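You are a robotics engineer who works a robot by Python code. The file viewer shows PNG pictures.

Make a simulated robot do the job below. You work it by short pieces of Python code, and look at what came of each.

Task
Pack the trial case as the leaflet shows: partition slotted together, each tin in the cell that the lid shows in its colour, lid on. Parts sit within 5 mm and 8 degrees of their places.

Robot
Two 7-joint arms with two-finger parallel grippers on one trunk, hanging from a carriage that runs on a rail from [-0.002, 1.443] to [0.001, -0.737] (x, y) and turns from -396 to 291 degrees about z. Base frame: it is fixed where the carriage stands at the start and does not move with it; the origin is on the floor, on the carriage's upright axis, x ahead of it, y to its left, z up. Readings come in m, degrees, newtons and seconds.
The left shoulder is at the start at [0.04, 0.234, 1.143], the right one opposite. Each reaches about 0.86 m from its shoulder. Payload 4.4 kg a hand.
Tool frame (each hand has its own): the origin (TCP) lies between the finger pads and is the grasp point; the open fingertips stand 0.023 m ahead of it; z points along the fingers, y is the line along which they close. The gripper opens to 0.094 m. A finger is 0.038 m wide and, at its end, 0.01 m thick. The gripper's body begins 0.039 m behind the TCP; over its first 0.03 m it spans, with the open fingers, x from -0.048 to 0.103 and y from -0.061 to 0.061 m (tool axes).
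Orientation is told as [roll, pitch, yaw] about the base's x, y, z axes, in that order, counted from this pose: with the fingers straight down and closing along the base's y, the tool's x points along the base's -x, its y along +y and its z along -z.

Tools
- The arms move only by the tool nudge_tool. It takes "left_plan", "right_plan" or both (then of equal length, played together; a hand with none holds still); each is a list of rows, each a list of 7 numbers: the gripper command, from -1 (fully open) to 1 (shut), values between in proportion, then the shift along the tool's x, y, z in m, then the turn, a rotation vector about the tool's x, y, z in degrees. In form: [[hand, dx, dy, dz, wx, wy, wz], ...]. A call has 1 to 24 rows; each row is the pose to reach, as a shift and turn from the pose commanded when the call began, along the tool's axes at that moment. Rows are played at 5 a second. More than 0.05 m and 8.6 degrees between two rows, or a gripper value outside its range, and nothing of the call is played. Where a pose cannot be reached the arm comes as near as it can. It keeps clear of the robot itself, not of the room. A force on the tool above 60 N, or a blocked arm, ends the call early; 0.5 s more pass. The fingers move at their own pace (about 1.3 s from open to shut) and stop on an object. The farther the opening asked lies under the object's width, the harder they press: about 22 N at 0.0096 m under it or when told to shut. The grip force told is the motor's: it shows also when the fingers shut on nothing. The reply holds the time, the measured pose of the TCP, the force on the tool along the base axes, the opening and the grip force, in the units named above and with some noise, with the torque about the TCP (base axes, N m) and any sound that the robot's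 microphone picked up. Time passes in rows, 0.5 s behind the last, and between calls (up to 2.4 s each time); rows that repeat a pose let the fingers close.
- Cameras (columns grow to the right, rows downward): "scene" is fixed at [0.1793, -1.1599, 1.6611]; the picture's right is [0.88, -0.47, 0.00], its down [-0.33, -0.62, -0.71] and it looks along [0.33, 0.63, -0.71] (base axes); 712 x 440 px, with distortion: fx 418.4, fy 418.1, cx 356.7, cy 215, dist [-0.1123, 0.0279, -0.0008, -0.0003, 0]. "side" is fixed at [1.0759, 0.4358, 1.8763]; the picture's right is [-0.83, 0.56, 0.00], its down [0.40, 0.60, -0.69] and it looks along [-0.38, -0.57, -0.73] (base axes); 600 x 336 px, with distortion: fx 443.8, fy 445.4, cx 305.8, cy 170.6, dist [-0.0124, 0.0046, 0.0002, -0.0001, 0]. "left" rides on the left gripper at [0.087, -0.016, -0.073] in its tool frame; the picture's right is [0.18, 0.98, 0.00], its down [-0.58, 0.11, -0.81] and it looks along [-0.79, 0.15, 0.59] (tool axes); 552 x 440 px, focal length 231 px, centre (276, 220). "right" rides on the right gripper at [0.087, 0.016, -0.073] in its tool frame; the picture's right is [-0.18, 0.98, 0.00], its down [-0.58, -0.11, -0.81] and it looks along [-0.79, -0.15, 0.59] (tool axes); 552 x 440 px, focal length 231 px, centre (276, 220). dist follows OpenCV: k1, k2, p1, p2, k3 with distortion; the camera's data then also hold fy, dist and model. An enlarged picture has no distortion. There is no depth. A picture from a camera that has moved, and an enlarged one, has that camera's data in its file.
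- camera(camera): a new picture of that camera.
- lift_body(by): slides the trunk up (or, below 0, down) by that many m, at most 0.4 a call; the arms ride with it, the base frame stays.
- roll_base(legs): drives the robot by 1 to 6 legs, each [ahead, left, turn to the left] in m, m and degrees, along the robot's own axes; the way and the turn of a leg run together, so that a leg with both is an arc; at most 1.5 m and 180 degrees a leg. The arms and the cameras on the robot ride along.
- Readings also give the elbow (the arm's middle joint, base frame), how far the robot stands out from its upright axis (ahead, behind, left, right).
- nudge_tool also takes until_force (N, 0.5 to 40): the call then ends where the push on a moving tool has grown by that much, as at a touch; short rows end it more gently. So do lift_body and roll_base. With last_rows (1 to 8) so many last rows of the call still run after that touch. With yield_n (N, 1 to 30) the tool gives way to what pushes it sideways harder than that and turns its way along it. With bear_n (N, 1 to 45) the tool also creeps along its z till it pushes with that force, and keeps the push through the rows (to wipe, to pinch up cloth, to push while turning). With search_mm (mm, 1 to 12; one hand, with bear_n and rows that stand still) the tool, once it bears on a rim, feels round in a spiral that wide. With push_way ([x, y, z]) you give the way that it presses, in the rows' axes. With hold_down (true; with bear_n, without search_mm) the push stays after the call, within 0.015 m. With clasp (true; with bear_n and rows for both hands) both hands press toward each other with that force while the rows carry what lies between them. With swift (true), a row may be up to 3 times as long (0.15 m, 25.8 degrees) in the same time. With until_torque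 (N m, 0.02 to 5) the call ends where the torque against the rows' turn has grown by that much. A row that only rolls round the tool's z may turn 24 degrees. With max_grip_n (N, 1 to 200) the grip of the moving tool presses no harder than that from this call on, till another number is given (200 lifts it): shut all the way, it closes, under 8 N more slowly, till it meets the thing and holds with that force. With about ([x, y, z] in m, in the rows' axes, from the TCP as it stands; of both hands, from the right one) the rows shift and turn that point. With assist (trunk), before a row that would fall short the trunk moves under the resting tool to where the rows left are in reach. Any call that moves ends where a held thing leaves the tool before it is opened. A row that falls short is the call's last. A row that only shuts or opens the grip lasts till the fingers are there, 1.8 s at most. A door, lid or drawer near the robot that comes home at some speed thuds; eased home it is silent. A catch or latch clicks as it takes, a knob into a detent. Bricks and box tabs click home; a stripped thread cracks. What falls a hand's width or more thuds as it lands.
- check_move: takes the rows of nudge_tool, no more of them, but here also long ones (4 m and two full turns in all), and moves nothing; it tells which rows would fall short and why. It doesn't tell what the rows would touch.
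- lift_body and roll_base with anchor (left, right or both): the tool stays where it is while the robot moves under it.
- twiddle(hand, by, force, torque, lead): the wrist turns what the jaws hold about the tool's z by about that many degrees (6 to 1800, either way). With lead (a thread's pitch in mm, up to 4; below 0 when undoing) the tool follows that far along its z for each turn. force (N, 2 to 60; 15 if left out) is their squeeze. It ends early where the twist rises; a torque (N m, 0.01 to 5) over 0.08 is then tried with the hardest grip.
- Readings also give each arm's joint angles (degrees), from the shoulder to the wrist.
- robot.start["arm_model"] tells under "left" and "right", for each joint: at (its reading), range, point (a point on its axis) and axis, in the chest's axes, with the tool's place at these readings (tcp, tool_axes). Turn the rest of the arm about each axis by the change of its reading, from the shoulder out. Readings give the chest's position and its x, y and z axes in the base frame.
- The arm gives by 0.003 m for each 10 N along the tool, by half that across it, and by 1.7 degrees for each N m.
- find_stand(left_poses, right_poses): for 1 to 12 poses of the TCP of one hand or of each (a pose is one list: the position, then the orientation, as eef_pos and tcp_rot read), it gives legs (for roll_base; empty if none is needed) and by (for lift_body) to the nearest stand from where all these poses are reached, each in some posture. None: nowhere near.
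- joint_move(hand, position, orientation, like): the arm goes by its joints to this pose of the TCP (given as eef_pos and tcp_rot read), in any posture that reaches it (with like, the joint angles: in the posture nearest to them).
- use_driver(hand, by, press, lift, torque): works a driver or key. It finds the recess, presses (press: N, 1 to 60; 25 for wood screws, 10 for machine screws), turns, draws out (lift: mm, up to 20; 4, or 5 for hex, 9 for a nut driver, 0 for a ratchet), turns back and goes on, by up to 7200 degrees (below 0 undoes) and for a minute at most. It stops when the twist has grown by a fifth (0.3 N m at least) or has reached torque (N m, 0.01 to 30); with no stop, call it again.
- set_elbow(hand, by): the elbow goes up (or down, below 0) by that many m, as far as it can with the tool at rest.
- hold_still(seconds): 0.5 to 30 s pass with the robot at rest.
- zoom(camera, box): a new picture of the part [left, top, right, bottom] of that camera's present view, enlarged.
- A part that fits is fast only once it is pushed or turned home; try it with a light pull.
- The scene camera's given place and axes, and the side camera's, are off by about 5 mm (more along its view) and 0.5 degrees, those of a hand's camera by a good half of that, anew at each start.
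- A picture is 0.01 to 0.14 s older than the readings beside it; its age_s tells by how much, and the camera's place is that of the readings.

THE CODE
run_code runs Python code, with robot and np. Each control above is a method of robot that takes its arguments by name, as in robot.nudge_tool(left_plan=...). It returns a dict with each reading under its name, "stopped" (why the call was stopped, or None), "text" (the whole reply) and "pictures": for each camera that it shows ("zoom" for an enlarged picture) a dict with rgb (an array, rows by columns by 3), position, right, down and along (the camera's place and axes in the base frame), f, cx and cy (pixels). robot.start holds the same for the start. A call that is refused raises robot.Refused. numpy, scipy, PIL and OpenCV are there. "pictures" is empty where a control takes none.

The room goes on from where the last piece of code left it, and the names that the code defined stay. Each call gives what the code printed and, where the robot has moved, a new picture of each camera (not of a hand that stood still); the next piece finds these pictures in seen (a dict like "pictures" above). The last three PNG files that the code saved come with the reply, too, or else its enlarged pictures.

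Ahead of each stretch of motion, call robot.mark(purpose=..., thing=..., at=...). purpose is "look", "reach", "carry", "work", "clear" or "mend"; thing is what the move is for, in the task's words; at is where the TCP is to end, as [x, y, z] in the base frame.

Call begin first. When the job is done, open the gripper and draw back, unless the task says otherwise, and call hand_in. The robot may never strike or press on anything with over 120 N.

Request:
begin()

```text
The code runs in /workdir/runs/start0.
time_s: 0.0
left_eef_pos: [0.5965, -0.0198, 1.2171]
left_tcp_rot: [0.1, -0.1, 0.1]
left_wrist_force: [0.4, -0.1, 0.0]
left_torque: [0.01, -0.02, 0.0]
left_grip_width: 0.0941
left_grasp_force: 0.0
left_joint angles: [108.3, 1.2, -79.7, 52.8, 98.7, -109.2, 54.9]
left_elbow: [0.3923, 0.2114, 1.2672]
right_eef_pos: [0.3084, -0.4166, 1.1317]
right_tcp_rot: [0.0, 0.0, 0.0]
right_wrist_force: [-0.6, 0.5, 0.5]
right_torque: [0.02, 0.0, 0.03]
right_grip_width: 0.0938
right_grasp_force: 0.2
right_joint angles: [17.3, 102.5, 4.5, 129.6, -66.4, 98.8, -140.0]
right_elbow: [0.0444, -0.5992, 1.2323]
trunk travel left (down, up): [-0.6, 0.17]
robot x, y, heading: [0.0001, -0.0034, 0.1]
stands out: [0.65, 0.094, 0.296, 0.678]
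chest position: [-0.0002, -0.0005, 1.1422]
chest axes: [[1.0, 0.0, 0.0], [0.0, 1.0, 0.0], [0.0, 0.0, 1.0]]
at 0 s; pictures: scene, right, left, side
```

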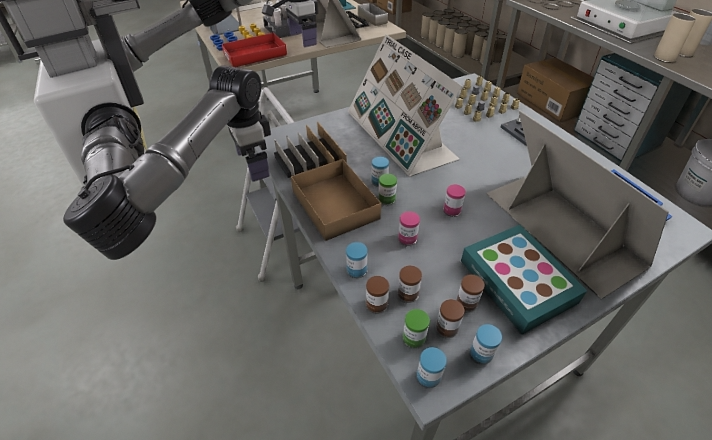

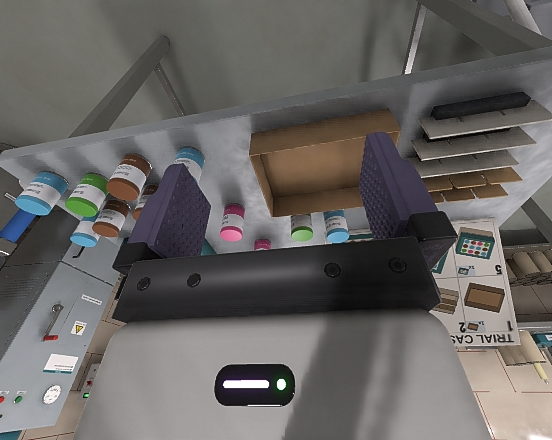

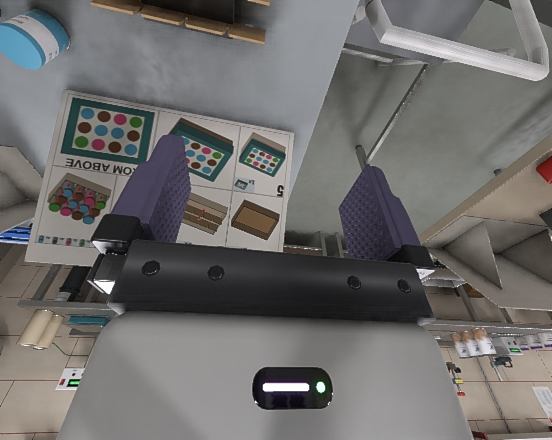

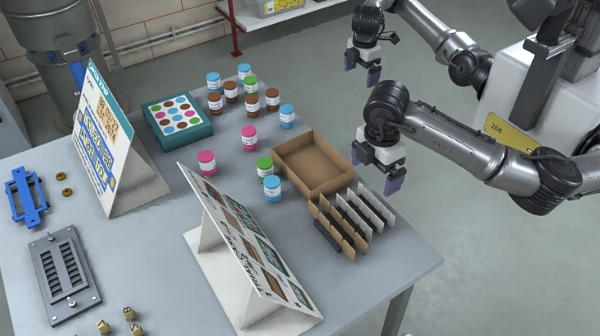

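```python
from PIL import Image
import cv2, json
print(robot.start.keys())
for k,v in robot.start['pictures'].items():
    print(k, {kk:(vv if kk!='rgb' else vv.shape) for kk,vv in v.items()})
def Z(cam, box, name=None):
    r = robot.zoom(camera=cam, box=box)
    p = r['pictures']['zoom']
    if name: Image.fromarray(p['rgb']).save(name)
    return p
z1 = Z('scene',[340,30,470,180],'z1.png')
print({kk:(vv if kk!='rgb' else vv.shape) for kk,vv in z1.items()})
z2 = Z('left',[20,80,300,280],'z2.png')
z3 = Z('scene',[260,110,400,250],'z3.png')
print(robot.start['arm_model'])
```

```text
dict_keys(['stopped', 'text', 'time_s', 'left_eef_pos', 'left_tcp_rot', 'left_wrist_force', 'left_torque', 'left_grip_width', 'left_grasp_force', 'left_joint angles', 'left_elbow', 'right_eef_pos', 'right_tcp_rot', 'right_wrist_force', 'right_torque', 'right_grip_width', 'right_grasp_force', 'right_joint angles', 'right_elbow', 'trunk travel left (down, up)', 'robot x, y, heading', 'stands out', 'chest position', 'chest axes', 'pictures', 'arm_model'])
scene {'position': array([ 0.1793, -1.1599,  1.6611]), 'right': array([ 0.883 , -0.4693,  0.    ]), 'down': array([-0.331 , -0.6227, -0.709 ]), 'along': array([ 0.3327,  0.626 , -0.7052]), 'f': 418.4, 'cx': 356.7, 'cy': 215.0, 'fy': 418.1, 'dist': array([-0.1123,  0.0279, -0.0008, -0.0003,  0.    ]), 'model': 'radial', 'age_s': 0.13, 'rgb': (440, 712, 3)}
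right {'position': array([ 0.2202, -0.3994,  1.205 ]), 'right': array([0.1845, 0.9828, 0.0015]), 'down': array([ 0.5809, -0.1103,  0.8065]), 'along': array([ 0.7928, -0.148 , -0.5912]), 'f': 230.6, 'cx': 276.0, 'cy': 220.0, 'age_s': 0.133, 'rgb': (440, 552, 3)}
left {'position': array([ 0.5089, -0.0384,  1.2894]), 'right': array([-0.1884,  0.9821, -0.0018]), 'down': array([0.5788, 0.1125, 0.8077]), 'along': array([ 0.7934,  0.1511, -0.5896]), 'f': 230.6, 'cx': 276.0, 'cy': 220.0, 'age_s': 0.121, 'rgb': (440, 552, 3)}
side {'position': array([1.0759, 0.4358, 1.8763]), 'right': array([-0.8318,  0.555 ,  0.    ]), 'down': array([ 0.4027,  0.6035, -0.6882]), 'along': array([-0.382 , -0.5725, -0.7255]), 'f': 443.8, 'cx': 305.8, 'cy': 170.6, 'fy': 445.4, 'dist': array([-0.0124,  0.0046,  0.0002, -0.0001,  0.    ]), 'model': 'radial', 'age_s': 0.127, 'rgb': (336, 600, 3)}
{'position': array([ 0.1793, -1.1599,  1.6611]), 'right': array([ 0.883 , -0.4693,  0.    ]), 'down': array([-0.331 , -0.6227, -0.709 ]), 'along': array([ 0.3327,  0.626 , -0.7052]), 'f': 1190.5, 'cx': 214.1, 'cy': 542.3, 'age_s': 0.13, 'rgb': (443, 712, 3)}
{'left': {'at': [108.33, 1.21, -79.67, 52.79, 98.67, -109.24, 54.86], 'range': [[-66.0, 170.0], [-23.0, 147.0], [-147.0, 147.0], [2.0, 144.0], [-164.0, 164.0], [-115.0, 115.0], [-172.0, 172.0]], 'point': [[0.04, 0.1614, 0.0], [0.04, 0.2344, 0.0], [0.1466, 0.2367, 0.0353], [0.3943, 0.2115, 0.1233], [0.4753, 0.1504, 0.1622], [0.5959, -0.0202, 0.2355], [0.596, -0.0202, 0.1805]], 'axis': [[0.0, -1.0, 0.0], [-0.3145, 0.0, 0.9493], [-0.9491, -0.0212, -0.3144], [0.313, -0.1792, -0.9327], [-0.5448, 0.7706, -0.3309], [-0.8163, -0.5777, -0.0013], [-0.0019, 0.0004, 1.0]], 'slides': [False, False, False, False, False, False, False], 'tcp': [0.5962, -0.0202, 0.0735], 'tool_axes':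 [[-1.0, -0.0025, -0.0019], [-0.0025, 1.0, -0.0004], [0.0019, -0.0004, -1.0]]}, 'right': {'at': [17.32, 102.53, 4.48, 129.56, -66.43, 98.8, -140.03], 'range': [[-66.0, 170.0], [-23.0, 147.0], [-147.0, 147.0], [2.0, 144.0], [-164.0, 164.0], [-115.0, 115.0], [-172.0, 172.0]], 'point': [[0.04, -0.1614, 0.0], [0.04, -0.2343, 0.0], [0.0327, -0.344, 0.0233], [0.0449, -0.5994, 0.0892], [0.1407, -0.5565, 0.1175], [0.3083, -0.416, 0.1513], [0.3083, -0.416, 0.0963]], 'axis': [[0.0, -1.0, 0.0], [-0.9546, 0.0, -0.2978], [-0.0646, -0.9762, 0.2072], [-0.3644, 0.2163, 0.9058], [0.7574, 0.6347, 0.1531], [-0.6423, 0.7664, 0.0], [0.0, 0.0, -1.0]], 'slides': [False, False, False, False, False, False, False], 'tcp': [0.3083, -0.416, -0.0107], 'tool_axes': [[-1.0, 0.0, 0.0], [0.0, 1.0, 0.0], [0.0, 0.0, -1.0]]}}
at 0 s; pictures: z1.png, z2.png, z3.png
```

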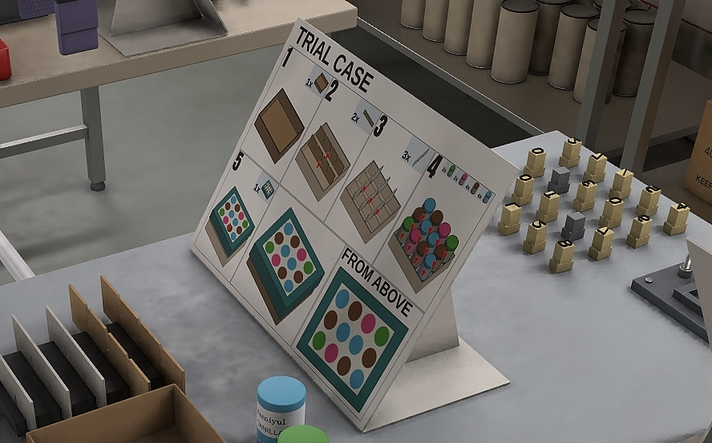

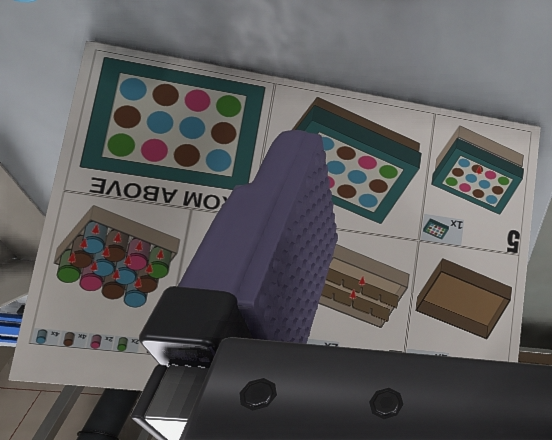

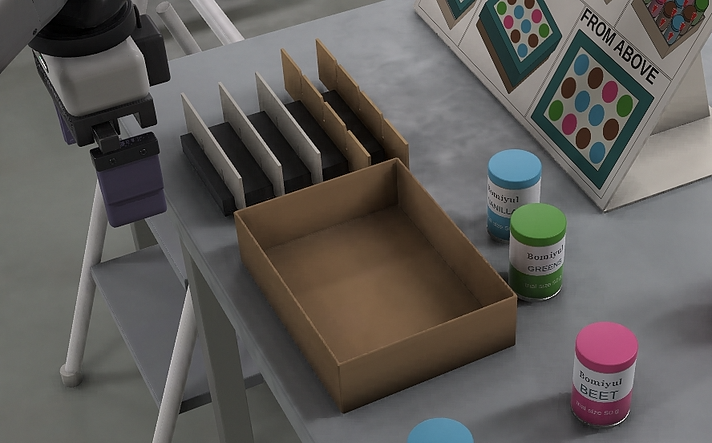

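```python
z1 = Z('scene',[365,45,425,105],'z1.png')
z2 = Z('scene',[395,65,455,130],'z2.png')
z3 = Z('scene',[268,115,350,185],'z3.png')
```

```text
at 0 s; pictures: z1.png, z2.png, z3.png
```

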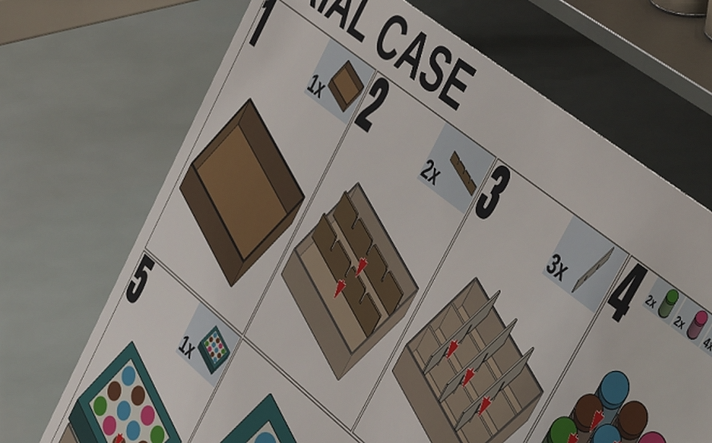

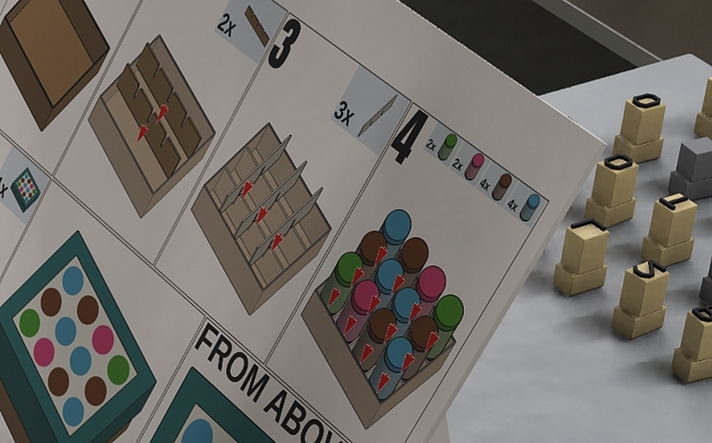

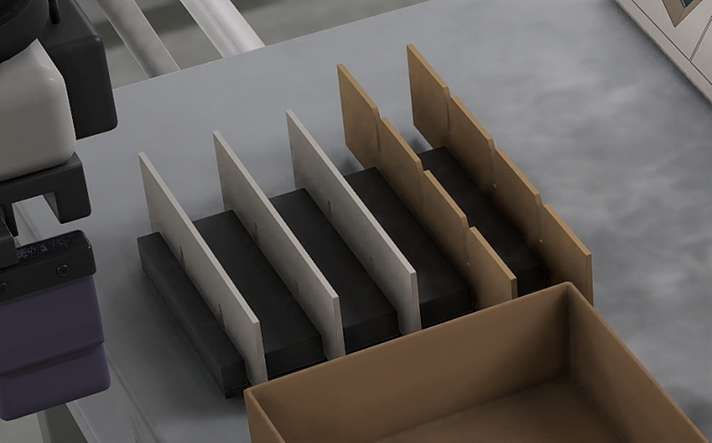

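```python
z1 = Z('scene',[450,215,595,345],'z1.png')
z2 = Z('side',[295,170,405,275],'z2.png')
z3 = Z('right',[400,70,552,220],'z3.png')
```

```text
at 0 s; pictures: z1.png, z2.png, z3.png
```

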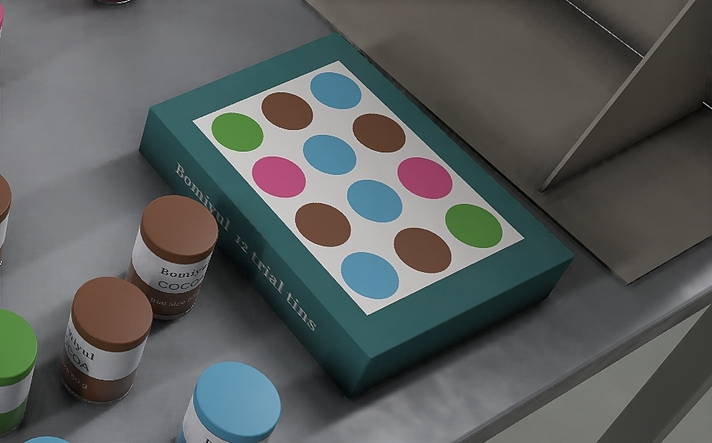

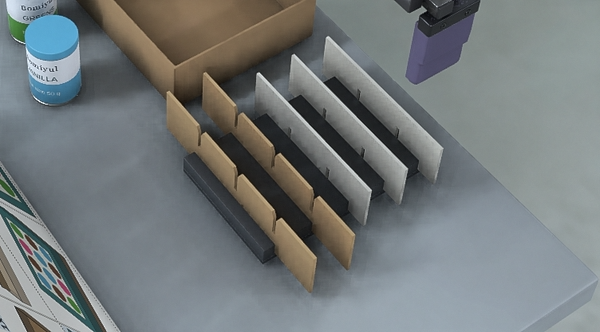

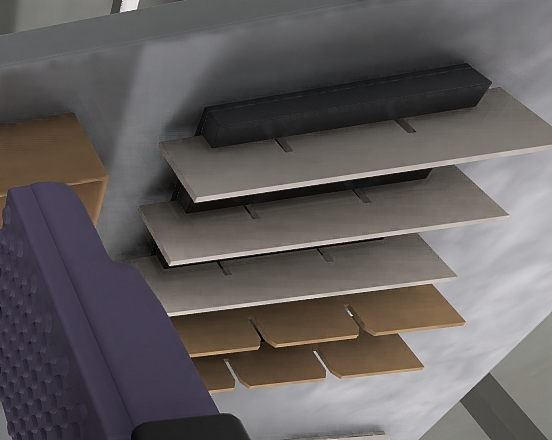

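```python
P={}
P['sc_box']=Z('scene',[280,150,395,245],'z1.png')
P['sd_box']=Z('side',[262,122,366,208],'z2.png')
P['r_box']=Z('right',[240,95,420,235],'z3.png')
def ray(p,u,v):
    if 'dist' in p and p.get('dist') is not None:
        K=np.array([[p['f'],0,p['cx']],[0,p.get('fy',p['f']),p['cy']],[0,0,1]])
        x,y=cv2.undistortPoints(np.array([[[u,v]]],float),K,np.array(p['dist'],float))[0,0]
    else:
        x=(u-p['cx'])/p['f']; y=(v-p['cy'])/p['f']
    d=x*np.array(p['right'])+y*np.array(p['down'])+np.array(p['along'])
    return np.array(p['position'],float), d/np.linalg.norm(d)
def atz(p,u,v,z):
    o,d=ray(p,u,v); return o+d*(z-o[2])/d[2]
def tri(obs):
    A=np.zeros((3,3));b=np.zeros(3);rs=[]
    for p,u,v in obs:
        o,d=ray(p,u,v);M=np.eye(3)-np.outer(d,d);A+=M;b+=M@o;rs.append((o,M))
    X=np.linalg.solve(A,b)
    return X,[round(float(np.linalg.norm(M@(X-o)))*1000,1) for o,M in rs]
def proj(p,X):
    X=np.asarray(X,float)-np.array(p['position'])
    x=X@np.array(p['right']);y=X@np.array(p['down']);z=X@np.array(p['along'])
    x=x/z;y=y/z
    if 'dist' in p and p.get('dist') is not None:
        k1,k2,p1,p2,k3=p['dist'];r2=x*x+y*y;g=1+k1*r2+k2*r2*r2+k3*r2**3
        x,y=x*g+2*p1*x*y+p2*(r2+2*x*x), y*g+p1*(r2+2*y*y)+2*p2*x*y
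    return np.stack([p['cx']+p['f']*x,p['cy']+p.get('fy',p['f'])*y],-1)
np.set_printoptions(precision=4,suppress=True,linewidth=160)
for k in P: print(k,P[k]['rgb'].shape,P[k]['f'],P[k]['cx'],P[k]['cy'])
```

```text
sc_box (443, 712, 3) 1937.2 445.4 302.9
sd_box (332, 600, 3) 1717.3 268.1 187.5
r_box (440, 552, 3) 707.2 110.4 388.7
at 0 s; pictures: z1.png, z2.png, z3.png
```

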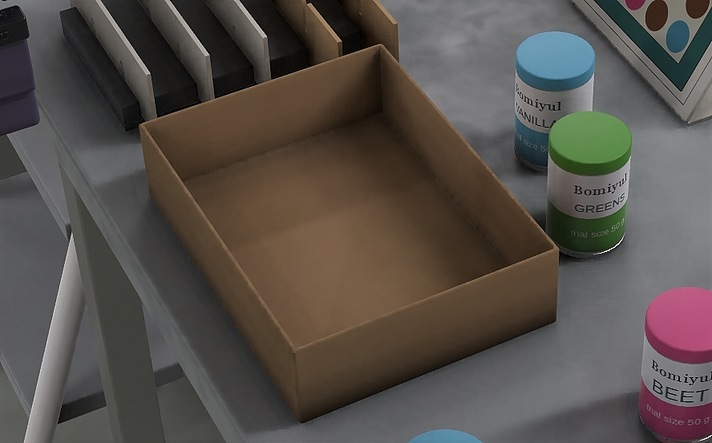

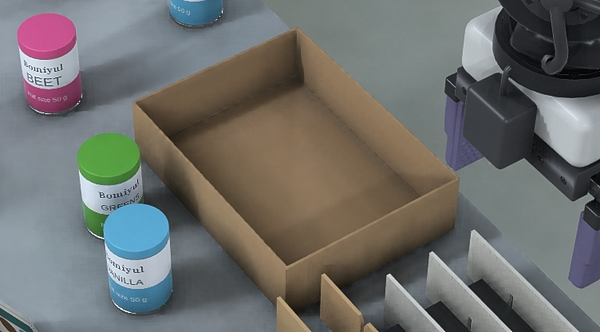

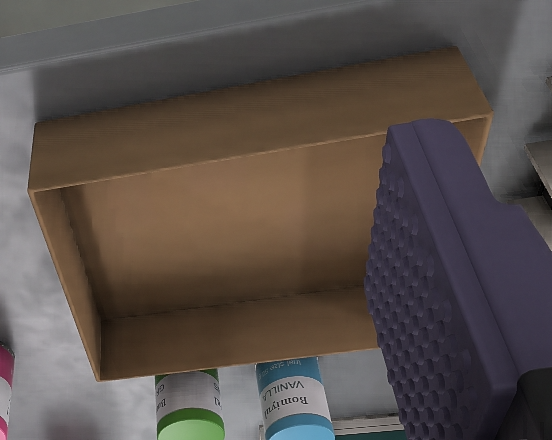

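```python
s,d,r=P['sc_box'],P['sd_box'],P['r_box']
pts={'A':[(s,139,124),(d,459,177),(r,493,113)],'B':[(s,382,44),(d,286,267)],'C':[(s,559,248),(d,132,102),(r,97,381)],'D':[(s,295,351),(d,297,28),(r,28,190)],'Db':[(s,301,422),(r,35,123)]}
X={}
for k,o in pts.items():
    X[k],e=tri(o);print(k,X[k],e)
    if len(o)==3:
        print('   ',tri(o[:2]),tri(o[1:]),tri([o[0],o[2]]))
for a,b in ['AB','BC','CD','DA']: print(a,b,np.linalg.norm(X[a]-X[b]))
P['sc_t1']=Z('scene',[335,235,515,395],'z1.png')
P['sd_t1']=Z('side',[190,55,310,135],'z2.png')
P['r_t1']=Z('right',[0,130,230,270],'z3.png')
```

```text
A [ 0.4398 -0.2587  0.9051] [5.9, 6.0, 1.1]
    (array([ 0.4392, -0.2592,  0.9044]), [5.9, 5.9]) (array([ 0.437 , -0.2573,  0.9078]), [2.7, 2.7]) (array([ 0.4467, -0.2543,  0.8968]), [0.3, 0.3])
B [ 0.6049 -0.2582  0.9048] [6.8, 6.8]
C [ 0.6083 -0.4789  0.9058] [5.4, 7.6, 3.0]
    (array([ 0.6086, -0.4766,  0.9045]), [6.3, 6.3]) (array([ 0.6044, -0.4772,  0.9068]), [4.7, 4.7]) (array([ 0.6124, -0.4817,  0.9057]), [1.1, 1.1])
D [ 0.4428 -0.4808  0.9039] [4.8, 7.2, 3.7]
    (array([ 0.4433, -0.4776,  0.9025]), [5.6, 5.6]) (array([ 0.4397, -0.4797,  0.9048]), [5.0, 5.0]) (array([ 0.4454, -0.4842,  0.9048]), [1.7, 1.7])
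Db [ 0.4452 -0.4839  0.8465] [2.3, 2.3]
A B 0.16504773715699533
B C 0.22067134519972514
C D 0.16555074444982246
D A 0.22212726592551504
at 0 s; pictures: z1.png, z2.png, z3.png
```

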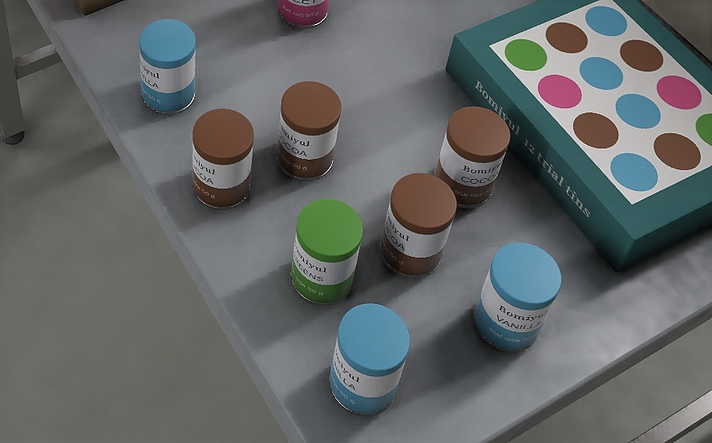

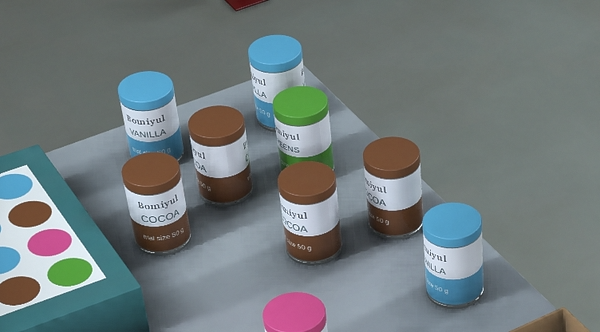

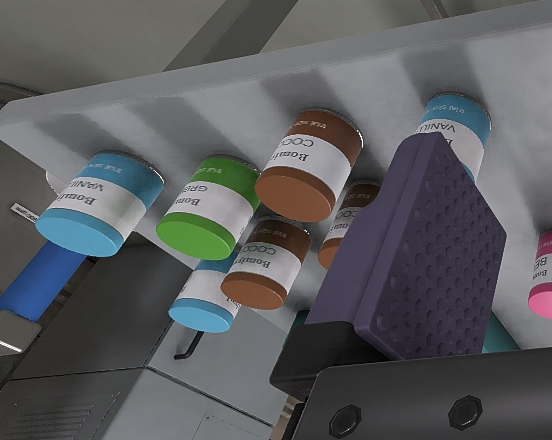

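```python
P['sc_rk']=Z('scene',[268,115,355,185],'z1.png')
P['sd_rk']=Z('side',[298,178,402,268],'z2.png')
P['r_rk']=Z('right',[400,80,552,215],'z3.png')
```

```text
at 0 s; pictures: z1.png, z2.png, z3.png
```

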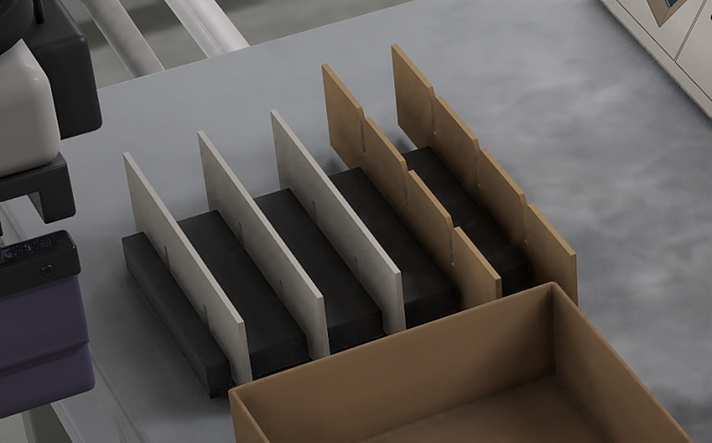

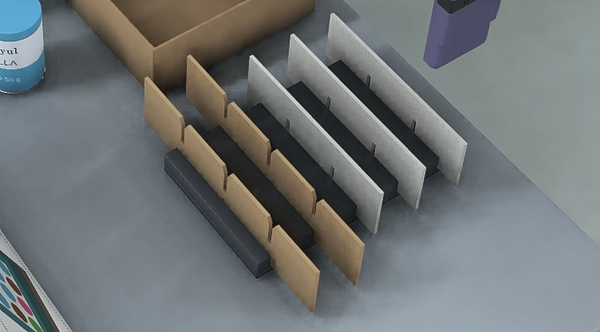

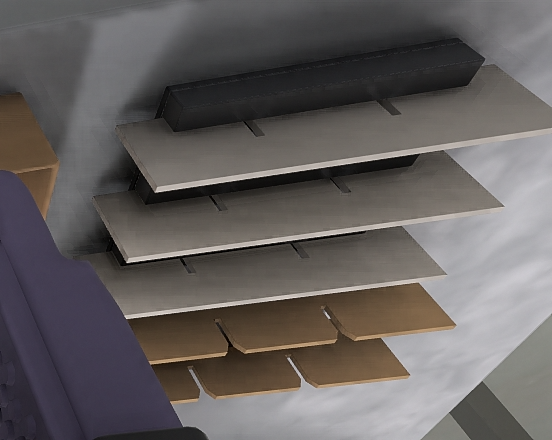

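```python
P['sc_t2']=Z('scene',[360,150,480,250],'z1.png')
P['sd_t2']=Z('side',[180,115,300,210],'z2.png')
P['l_rk']=Z('left',[0,0,290,100],'z3.png')
```

```text
at 0 s; pictures: z1.png, z2.png, z3.png
```

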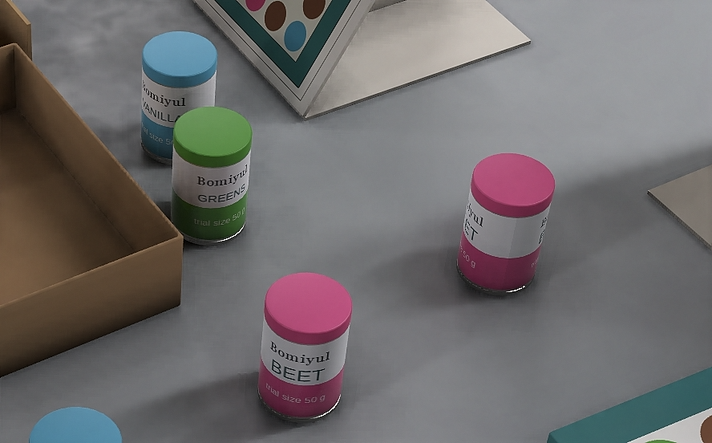

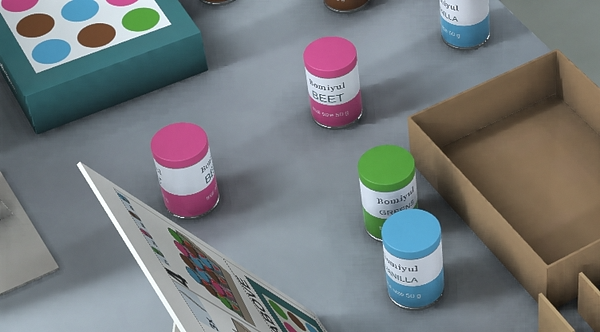

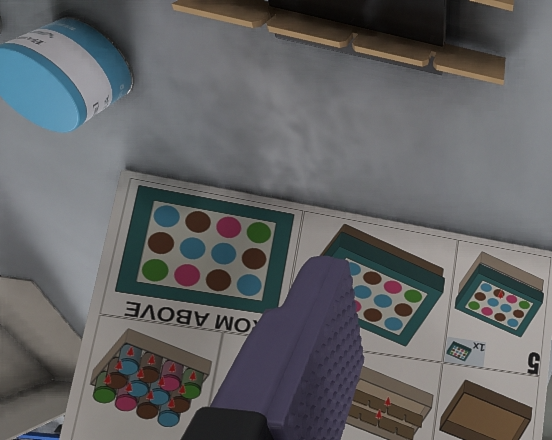

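```python
P['sc_lid']=Z('scene',[450,215,595,345],'z1.png')
P['sd_lid']=Z('side',[130,85,225,160],'z2.png')
P['r_t2']=Z('right',[200,190,370,265],'z3.png')
```

```text
at 0 s; pictures: z1.png, z2.png, z3.png
```

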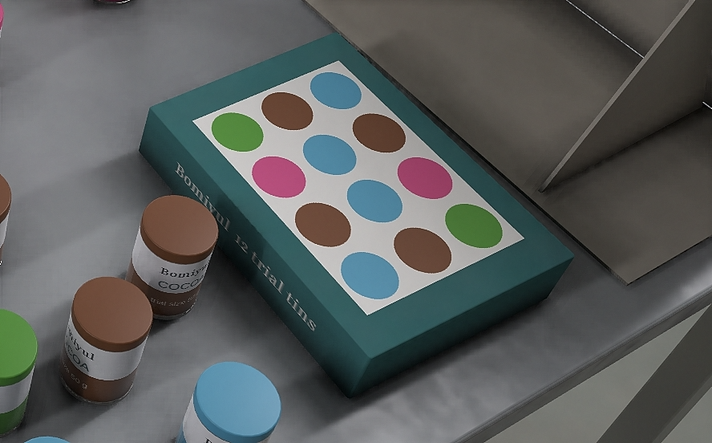

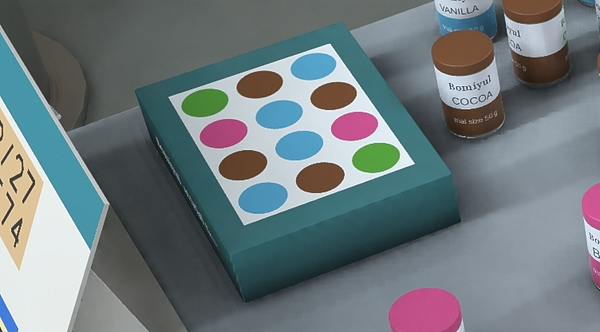

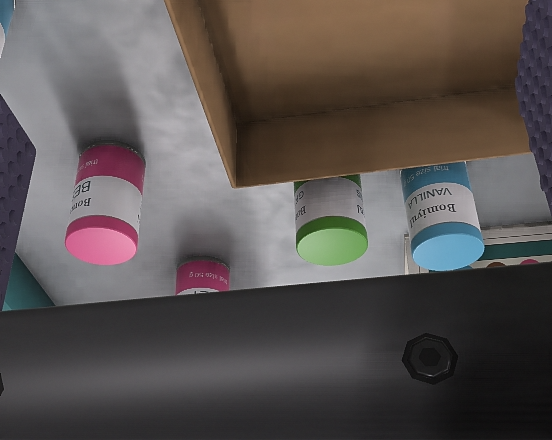

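```python
from scipy.optimize import least_squares
from scipy.spatial.transform import Rotation as Rot
CAM={'sc':'scene','sd':'side','r':'right','l':'left'}
OBS=[]
def add(pk, d, sig=1.0):
    for n,(u,v) in d.items(): OBS.append((pk,n,u,v,sig))
add('sc_box',dict(A=(139,124),B=(382,44),C=(559,248),D=(295,351),Db=(301,422),Cb=(556,320)))
add('sd_box',dict(A=(459,177),B=(286,267),C=(132,102),D=(297,28)))
add('r_box',dict(A=(493,113),C=(97,381),D=(28,190),Db=(35,123)))
add('sc_t1',dict(blue1=(167,38),brown1=(223,130),brown2=(311,102),brown3=(479,128),brown4=(423,197),green1=(330,225),blue2=(526,269),blue3=(374,332)))
add('sd_t1',dict(blue1=(453,217),brown1=(391,151),brown2=(307,177),brown3=(151,167),brown4=(216,120),green1=(300,100),blue2=(145,85),blue3=(274,48)))
add('r_t1',dict(blue3=(78,237),green1=(195,241),brown1=(294,198),brown4=(253,294),blue2=(201,318)),2)
add('sc_t2',dict(blue4=(179,52),green2=(213,130),pink1=(308,298),pink2=(513,176)))
add('sd_t2',dict(blue4=(411,226),green2=(386,162),pink1=(329,53),pink2=(179,140)))
add('r_t2',dict(pink1=(101,246),green2=(332,246),blue4=(448,252)),2)
add('sc_lid',dict(L1=(150,107),L2=(337,32),L3=(574,256),L4=(371,358)))
add('sd_lid',dict(L1=(452,175),L2=(230,252),L3=(134,89),L4=(341,23)))
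a=[(237,132),(287,111),(336,90),(279,177),(329,155),(379,133),(323,225),(375,201),(425,178),(370,276),(423,250),(473,226)]
b=[(375,158),(320,177),(262,198),(354,126),(299,145),(243,165),(333,96),(279,114),(223,133),(313,66),(259,84),(204,103)]
add('sc_lid',{f'dot{i}':a[i] for i in range(12)});add('sd_lid',{f'dot{i}':b[i] for i in range(12)})
add('sc_rk',dict(g1p=(126,153),g1m=(242,322),g2p=(201,131),g2m=(321,297),g3p=(274,110),g3m=(398,272),b1p=(325,65),b1m=(498,278),b2p=(394,44),b2m=(573,253)))
add('sd_rk',dict(g1m=(332,13),g1p=(465,143),g2m=(292,35),g2p=(424,170),g3m=(251,56),g3p=(381,193),b1m=(189,55),b1p=(362,243),b2m=(147,77),b2p=(318,272)))
add('r_rk',dict(g1m=(158,190),g2m=(128,262),g2p=(503,207),g3p=(446,274),b1p=(455,325),b2p=(410,376)),1.5)
add('l_rk',dict(b2m=(173,5),b2p=(504,80)),1.5)
CP={c:np.zeros(6) for c in CAM.values()}
def corr(p,c):
    # c: 6-vector in camera axes (shift, rotvec)
    R=np.stack([p['right'],p['down'],p['along']],1).astype(float)
    U,_,Vt=np.linalg.svd(R);R=U@Vt
    R2=R@Rot.from_rotvec(c[3:]).as_matrix()
    q=dict(p);q['position']=np.array(p['position'])+R@c[:3];q['right'],q['down'],q['along']=R2.T
    return q
def camof(pk): return CAM[pk.split('_')[0]]
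def PC(pk): return corr(P[pk],CP[camof(pk)])
LEVEL=[['A','B','C','D'],['L1','L2','L3','L4']+[f'dot{i}' for i in range(12)],['blue1','blue2','blue3','blue4','brown1','brown2','brown3','brown4','green1','green2','pink1','pink2'],['g1p','g1m','g2p','g2m','g3p','g3m'],['b1p','b1m','b2p','b2m']]
VERT=[('D','Db'),('C','Cb')]
def BA(verbose=True):
    names=sorted({o[1] for o in OBS});idx={n:i for i,n in enumerate(names)}
    x0=[]
    for n in names:
        ob=[(PC(o[0]),o[2],o[3]) for o in OBS if o[1]==n]
        x0.append(tri(ob)[0] if len(ob)>1 else atz(*ob[0],0.87))
    cams=list(CP)
    x0=np.r_[np.concatenate([CP[c] for c in cams]),np.ravel(x0)]
    by={}
    for o in OBS: by.setdefault(o[0],[]).append(o)
    def f(x,det=False):
        Xs=x[24:].reshape(-1,3);res=[];D={}
        for pk,os in by.items():
            ci=cams.index(camof(pk));q=corr(P[pk],x[6*ci:6*ci+6])
            uv=proj(q,Xs[[idx[o[1]] for o in os]]);e=uv-np.array([[o[2],o[3]] for o in os])
            D[pk]={o[1]:np.round(ee,1).tolist() for o,ee in zip(os,e)}
            res.append((e/np.array([o[4] for o in os])[:,None]).ravel())
        for ci,c in enumerate(cams):
            s=np.array([.004,.004,.007,.006,.006,.006])*(1 if c in('scene','side') else .55)
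            res.append(x[6*ci:6*ci+6]/s)
        for g in LEVEL:
            g=[n for n in g if n in idx]
            z=Xs[[idx[n] for n in g],2];res.append((z-z.mean())/0.0004)
        for a,b in VERT: res.append((Xs[idx[a],:2]-Xs[idx[b],:2])/0.0003)
        return D if det else np.concatenate(res)
    s=least_squares(f,x0,loss='soft_l1',x_scale=0.001)
    for ci,c in enumerate(cams): CP[c]=s.x[6*ci:6*ci+6]
    W={n:s.x[24:].reshape(-1,3)[i] for n,i in idx.items()}
    if verbose:
        print('cost',s.cost,len(s.fun))
        for c in cams: print(c,CP[c][:3]*1000,np.degrees(CP[c][3:]))
    return W,f(s.x,True)
W,E=BA()
for n in W: print(n,W[n])
for k in E: print(k,E[k])
```

```text
cost 22.857415173698563 282
scene [ 2.5357  0.9665 -0.5173] [ 0.2974 -0.6405  0.2109]
side [-2.5793 -1.2489  4.0623] [ 0.4979 -0.0428  0.0529]
right [ 0.2398  0.5172 -0.8374] [-0.3823 -0.1522 -0.2527]
left [ 1.461  -0.7293 -0.8849] [0.0335 0.0213 0.0884]
A [ 0.4341 -0.2645  0.9169]
B [ 0.5985 -0.2626  0.9168]
C [ 0.602  -0.4806  0.9168]
Cb [ 0.602  -0.4806  0.8597]
D [ 0.4376 -0.4831  0.9167]
Db [ 0.4375 -0.4832  0.86  ]
L1 [ 0.703  -0.7011  0.9085]
L2 [ 0.8757 -0.7094  0.9089]
L3 [ 0.8677 -0.9368  0.9087]
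L4 [ 0.6948 -0.9303  0.9086]
b1m [ 0.5777 -0.2438  0.9137]
b1p [ 0.577  -0.0329  0.9137]
b2m [ 0.6177 -0.2432  0.9138]
b2p [ 0.6175 -0.0315  0.9137]
blue1 [ 0.4632 -0.606   0.9364]
blue2 [ 0.5898 -0.9203  0.9363]
blue3 [ 0.4659 -0.9086  0.9363]
blue4 [ 0.6763 -0.3459  0.9364]
brown1 [ 0.4583 -0.7125  0.9363]
brown2 [ 0.5355 -0.7215  0.9362]
brown3 [ 0.6388 -0.8067  0.9363]
brown4 [ 0.5613 -0.8373  0.9363]
dot0 [ 0.7433 -0.7501  0.9087]
dot1 [ 0.7877 -0.7521  0.9088]
dot10 [ 0.7831 -0.887   0.9088]
dot11 [ 0.8279 -0.8884  0.9087]
dot2 [ 0.8334 -0.7535  0.9088]
dot3 [ 0.7414 -0.7955  0.9088]
dot4 [ 0.7859 -0.7971  0.9088]
dot5 [ 0.831  -0.7987  0.9088]
dot6 [ 0.7397 -0.8404  0.9087]
dot7 [ 0.7845 -0.8422  0.9088]
dot8 [ 0.8295 -0.8438  0.9088]
dot9 [ 0.7378 -0.8856  0.9088]
g1m [ 0.4583 -0.2168  0.9134]
g1p [ 0.4575 -0.0598  0.9134]
g2m [ 0.4984 -0.2167  0.9133]
g2p [ 0.4981 -0.0586  0.913 ]
g3m [ 0.538  -0.2163  0.9133]
g3p [ 0.5378 -0.0591  0.9132]
green1 [ 0.486  -0.8239  0.9361]
green2 [ 0.6556 -0.4234  0.9361]
pink1 [ 0.6271 -0.5759  0.9362]
pink2 [ 0.7915 -0.5465  0.9363]
sc_box {'A': [0.8, -0.2], 'B': [-0.3, -0.1], 'C': [0.1, 0.3], 'D': [-0.0, -0.3], 'Db': [0.5, -0.2], 'Cb': [0.1, 0.0]}
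sd_box {'A': [0.1, 0.1], 'B': [-0.3, -0.1], 'C': [-0.1, -0.5], 'D': [-0.2, -1.6]}
r_box {'A': [-0.1, -0.7], 'C': [0.7, -0.2], 'D': [-0.1, -0.4], 'Db': [0.2, -0.2]}
sc_t1 {'blue1': [-0.5, 0.6], 'brown1': [0.0, 0.4], 'brown2': [-0.2, -0.1], 'brown3': [-0.4, 0.3], 'brown4': [0.2, 0.0], 'green1': [-0.1, -0.4], 'blue2': [0.1, 0.0], 'blue3': [0.1, 0.3]}
sd_t1 {'blue1': [-0.4, 0.8], 'brown1': [0.3, 0.6], 'brown2': [-0.2, -0.2], 'brown3': [-0.4, 0.2], 'brown4': [0.4, -0.0], 'green1': [-0.1, -0.3], 'blue2': [0.3, 0.2], 'blue3': [0.5, 0.1]}
r_t1 {'blue3': [0.7, 1.2], 'green1': [-1.0, 0.7], 'brown1': [-0.2, 2.5], 'brown4': [0.2, 1.0], 'blue2': [-0.2, 1.4]}
sc_t2 {'blue4': [0.1, 0.3], 'green2': [-0.1, -0.4], 'pink1': [0.4, 0.1], 'pink2': [0.1, -0.0]}
sd_t2 {'blue4': [0.5, 0.7], 'green2': [0.0, -0.2], 'pink1': [0.8, -0.5], 'pink2': [0.1, -0.0]}
r_t2 {'pink1': [1.9, 0.6], 'green2': [-0.9, 1.2], 'blue4': [-0.9, 0.6]}
sc_lid {'L1': [-0.7, -0.6], 'L2': [-0.4, 0.7], 'L3': [0.5, -0.4], 'L4': [-0.2, -0.4], 'dot0': [0.4, -0.2], 'dot1': [-0.0, 0.3], 'dot2': [-0.0, 0.3], 'dot3': [-0.1, 0.1], 'dot4': [0.2, 0.0], 'dot5': [-0.3, 0.2], 'dot6': [0.0, -0.2], 'dot7': [-0.3, 0.2], 'dot8': [-0.0, 0.2], 'dot9': [0.0, 0.0], 'dot10': [-0.1, 0.2], 'dot11': [0.4, -0.3]}
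sd_lid {'L1': [-0.9, -1.4], 'L2': [-0.4, 0.4], 'L3': [0.6, -0.2], 'L4': [-0.3, -1.6], 'dot0': [0.4, -0.0], 'dot1': [-0.0, 0.3], 'dot2': [0.0, 0.3], 'dot3': [-0.1, 0.1], 'dot4': [0.3, 0.2], 'dot5': [-0.3, 0.0], 'dot6': [0.0, -0.3], 'dot7': [-0.3, 0.1], 'dot8': [-0.0, 0.2], 'dot9': [0.0, 0.0], 'dot10': [-0.1, 0.3], 'dot11': [0.4, -0.1]}
sc_rk {'g1p': [-0.0, 0.2], 'g1m': [-0.1, -0.3], 'g2p': [0.0, -0.0], 'g2m': [0.4, -0.2], 'g3p': [-0.3, 0.2], 'g3m': [0.1, 0.1], 'b1p': [-0.6, -0.1], 'b1m': [-0.0, 0.0], 'b2p': [-0.1, -0.2], 'b2m': [-0.1, 0.1]}
sd_rk {'g1m': [-0.4, 0.6], 'g1p': [0.0, 0.3], 'g2m': [-0.5, -0.4], 'g2p': [-0.0, -0.8], 'g3m': [0.2, 0.1], 'g3p': [0.5, 0.1], 'b1m': [-0.0, 0.0], 'b1p': [0.2, 0.2], 'b2m': [-0.4, 0.3], 'b2p': [-0.1, -0.3]}
r_rk {'g1m': [-0.6, -1.2], 'g2m': [0.6, -2.6], 'g2p': [0.7, 1.2], 'g3p': [-0.4, 1.7], 'b1p': [-0.9, 1.0], 'b2p': [-0.1, -0.2]}
l_rk {'b2m': [0.2, -0.5], 'b2p': [0.2, 0.3]}
at 0 s; pictures: none, as the robot has not moved
```

```python
P['sc_fr']=Z('scene',[215,115,300,190],'z1.png')
P['sd_fl']=Z('side',[335,125,425,205],'z2.png')
P['sd_fr']=Z('side',[325,25,410,100],'z3.png')
def Rtool(rpy):
    return Rot.from_euler('xyz',rpy,degrees=True).as_matrix()@np.diag([-1.,1,-1])
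S=robot.start
for k,h in [('sc_fr','right'),('sd_fl','left'),('sd_fr','right')]:
    R=Rtool(S[h+'_tcp_rot']);t=np.array(S[h+'_eef_pos'])
    im=P[k]['rgb'].copy()
    for sy in(-1,1):
        for y in (.047,.057):
            for x in(-.019,0,.019):
                uv=proj(PC(k),t+R@[x,sy*y,.023]);cv2.circle(im,tuple(np.round(uv).astype(int)),2,(255,255,0),-1)
    Image.fromarray(im).save({'sc_fr':'z1.png','sd_fl':'z2.png','sd_fr':'z3.png'}[k])
```

```text
at 0 s; pictures: z1.png, z2.png, z3.png
```

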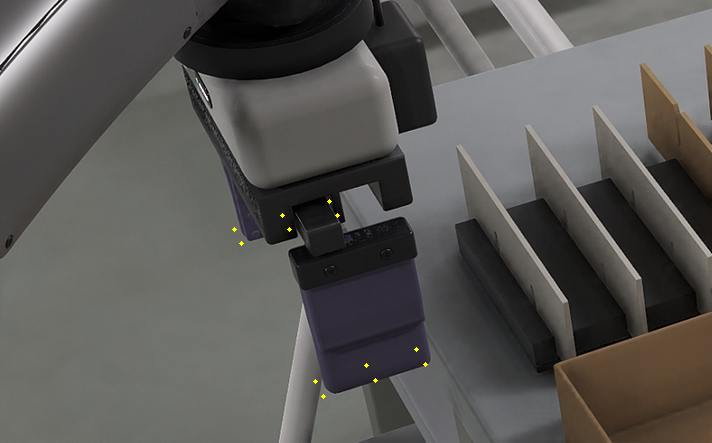

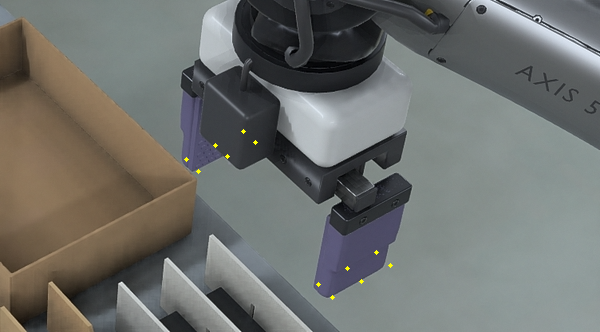

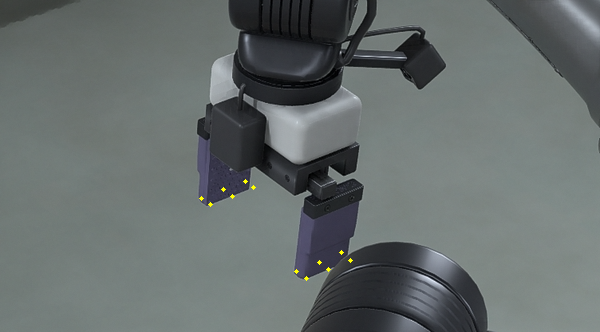

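```python
rs=[robot.camera(camera='left') for i in range(8)]
print(rs[0].keys()); print(rs[0]['text'])
print(np.array([r['pictures']['left']['position'] for r in rs]))
print(np.array([r['pictures']['left']['along'] for r in rs]))
Z('right',[440,95,520,150],'z1.png')
Z('right',[450,160,510,205],'z2.png')
Z('left',[140,0,270,50],'z3.png')
```

```text
dict_keys(['stopped', 'text', 'taken', 'pictures'])
taken
[[ 0.5089 -0.0384  1.2894]
 [ 0.5089 -0.0384  1.2894]
 [ 0.5089 -0.0384  1.2894]
 [ 0.5089 -0.0384  1.2894]
 [ 0.5089 -0.0384  1.2894]
 [ 0.5089 -0.0384  1.2894]
 [ 0.5089 -0.0384  1.2894]
 [ 0.5089 -0.0384  1.2894]]
[[ 0.7934  0.1511 -0.5896]
 [ 0.7934  0.1511 -0.5896]
 [ 0.7934  0.1511 -0.5896]
 [ 0.7934  0.1511 -0.5896]
 [ 0.7934  0.1511 -0.5896]
 [ 0.7934  0.1511 -0.5896]
 [ 0.7934  0.1511 -0.5896]
 [ 0.7934  0.1511 -0.5896]]
at 0 s; pictures: z1.png, z2.png, z3.png
```

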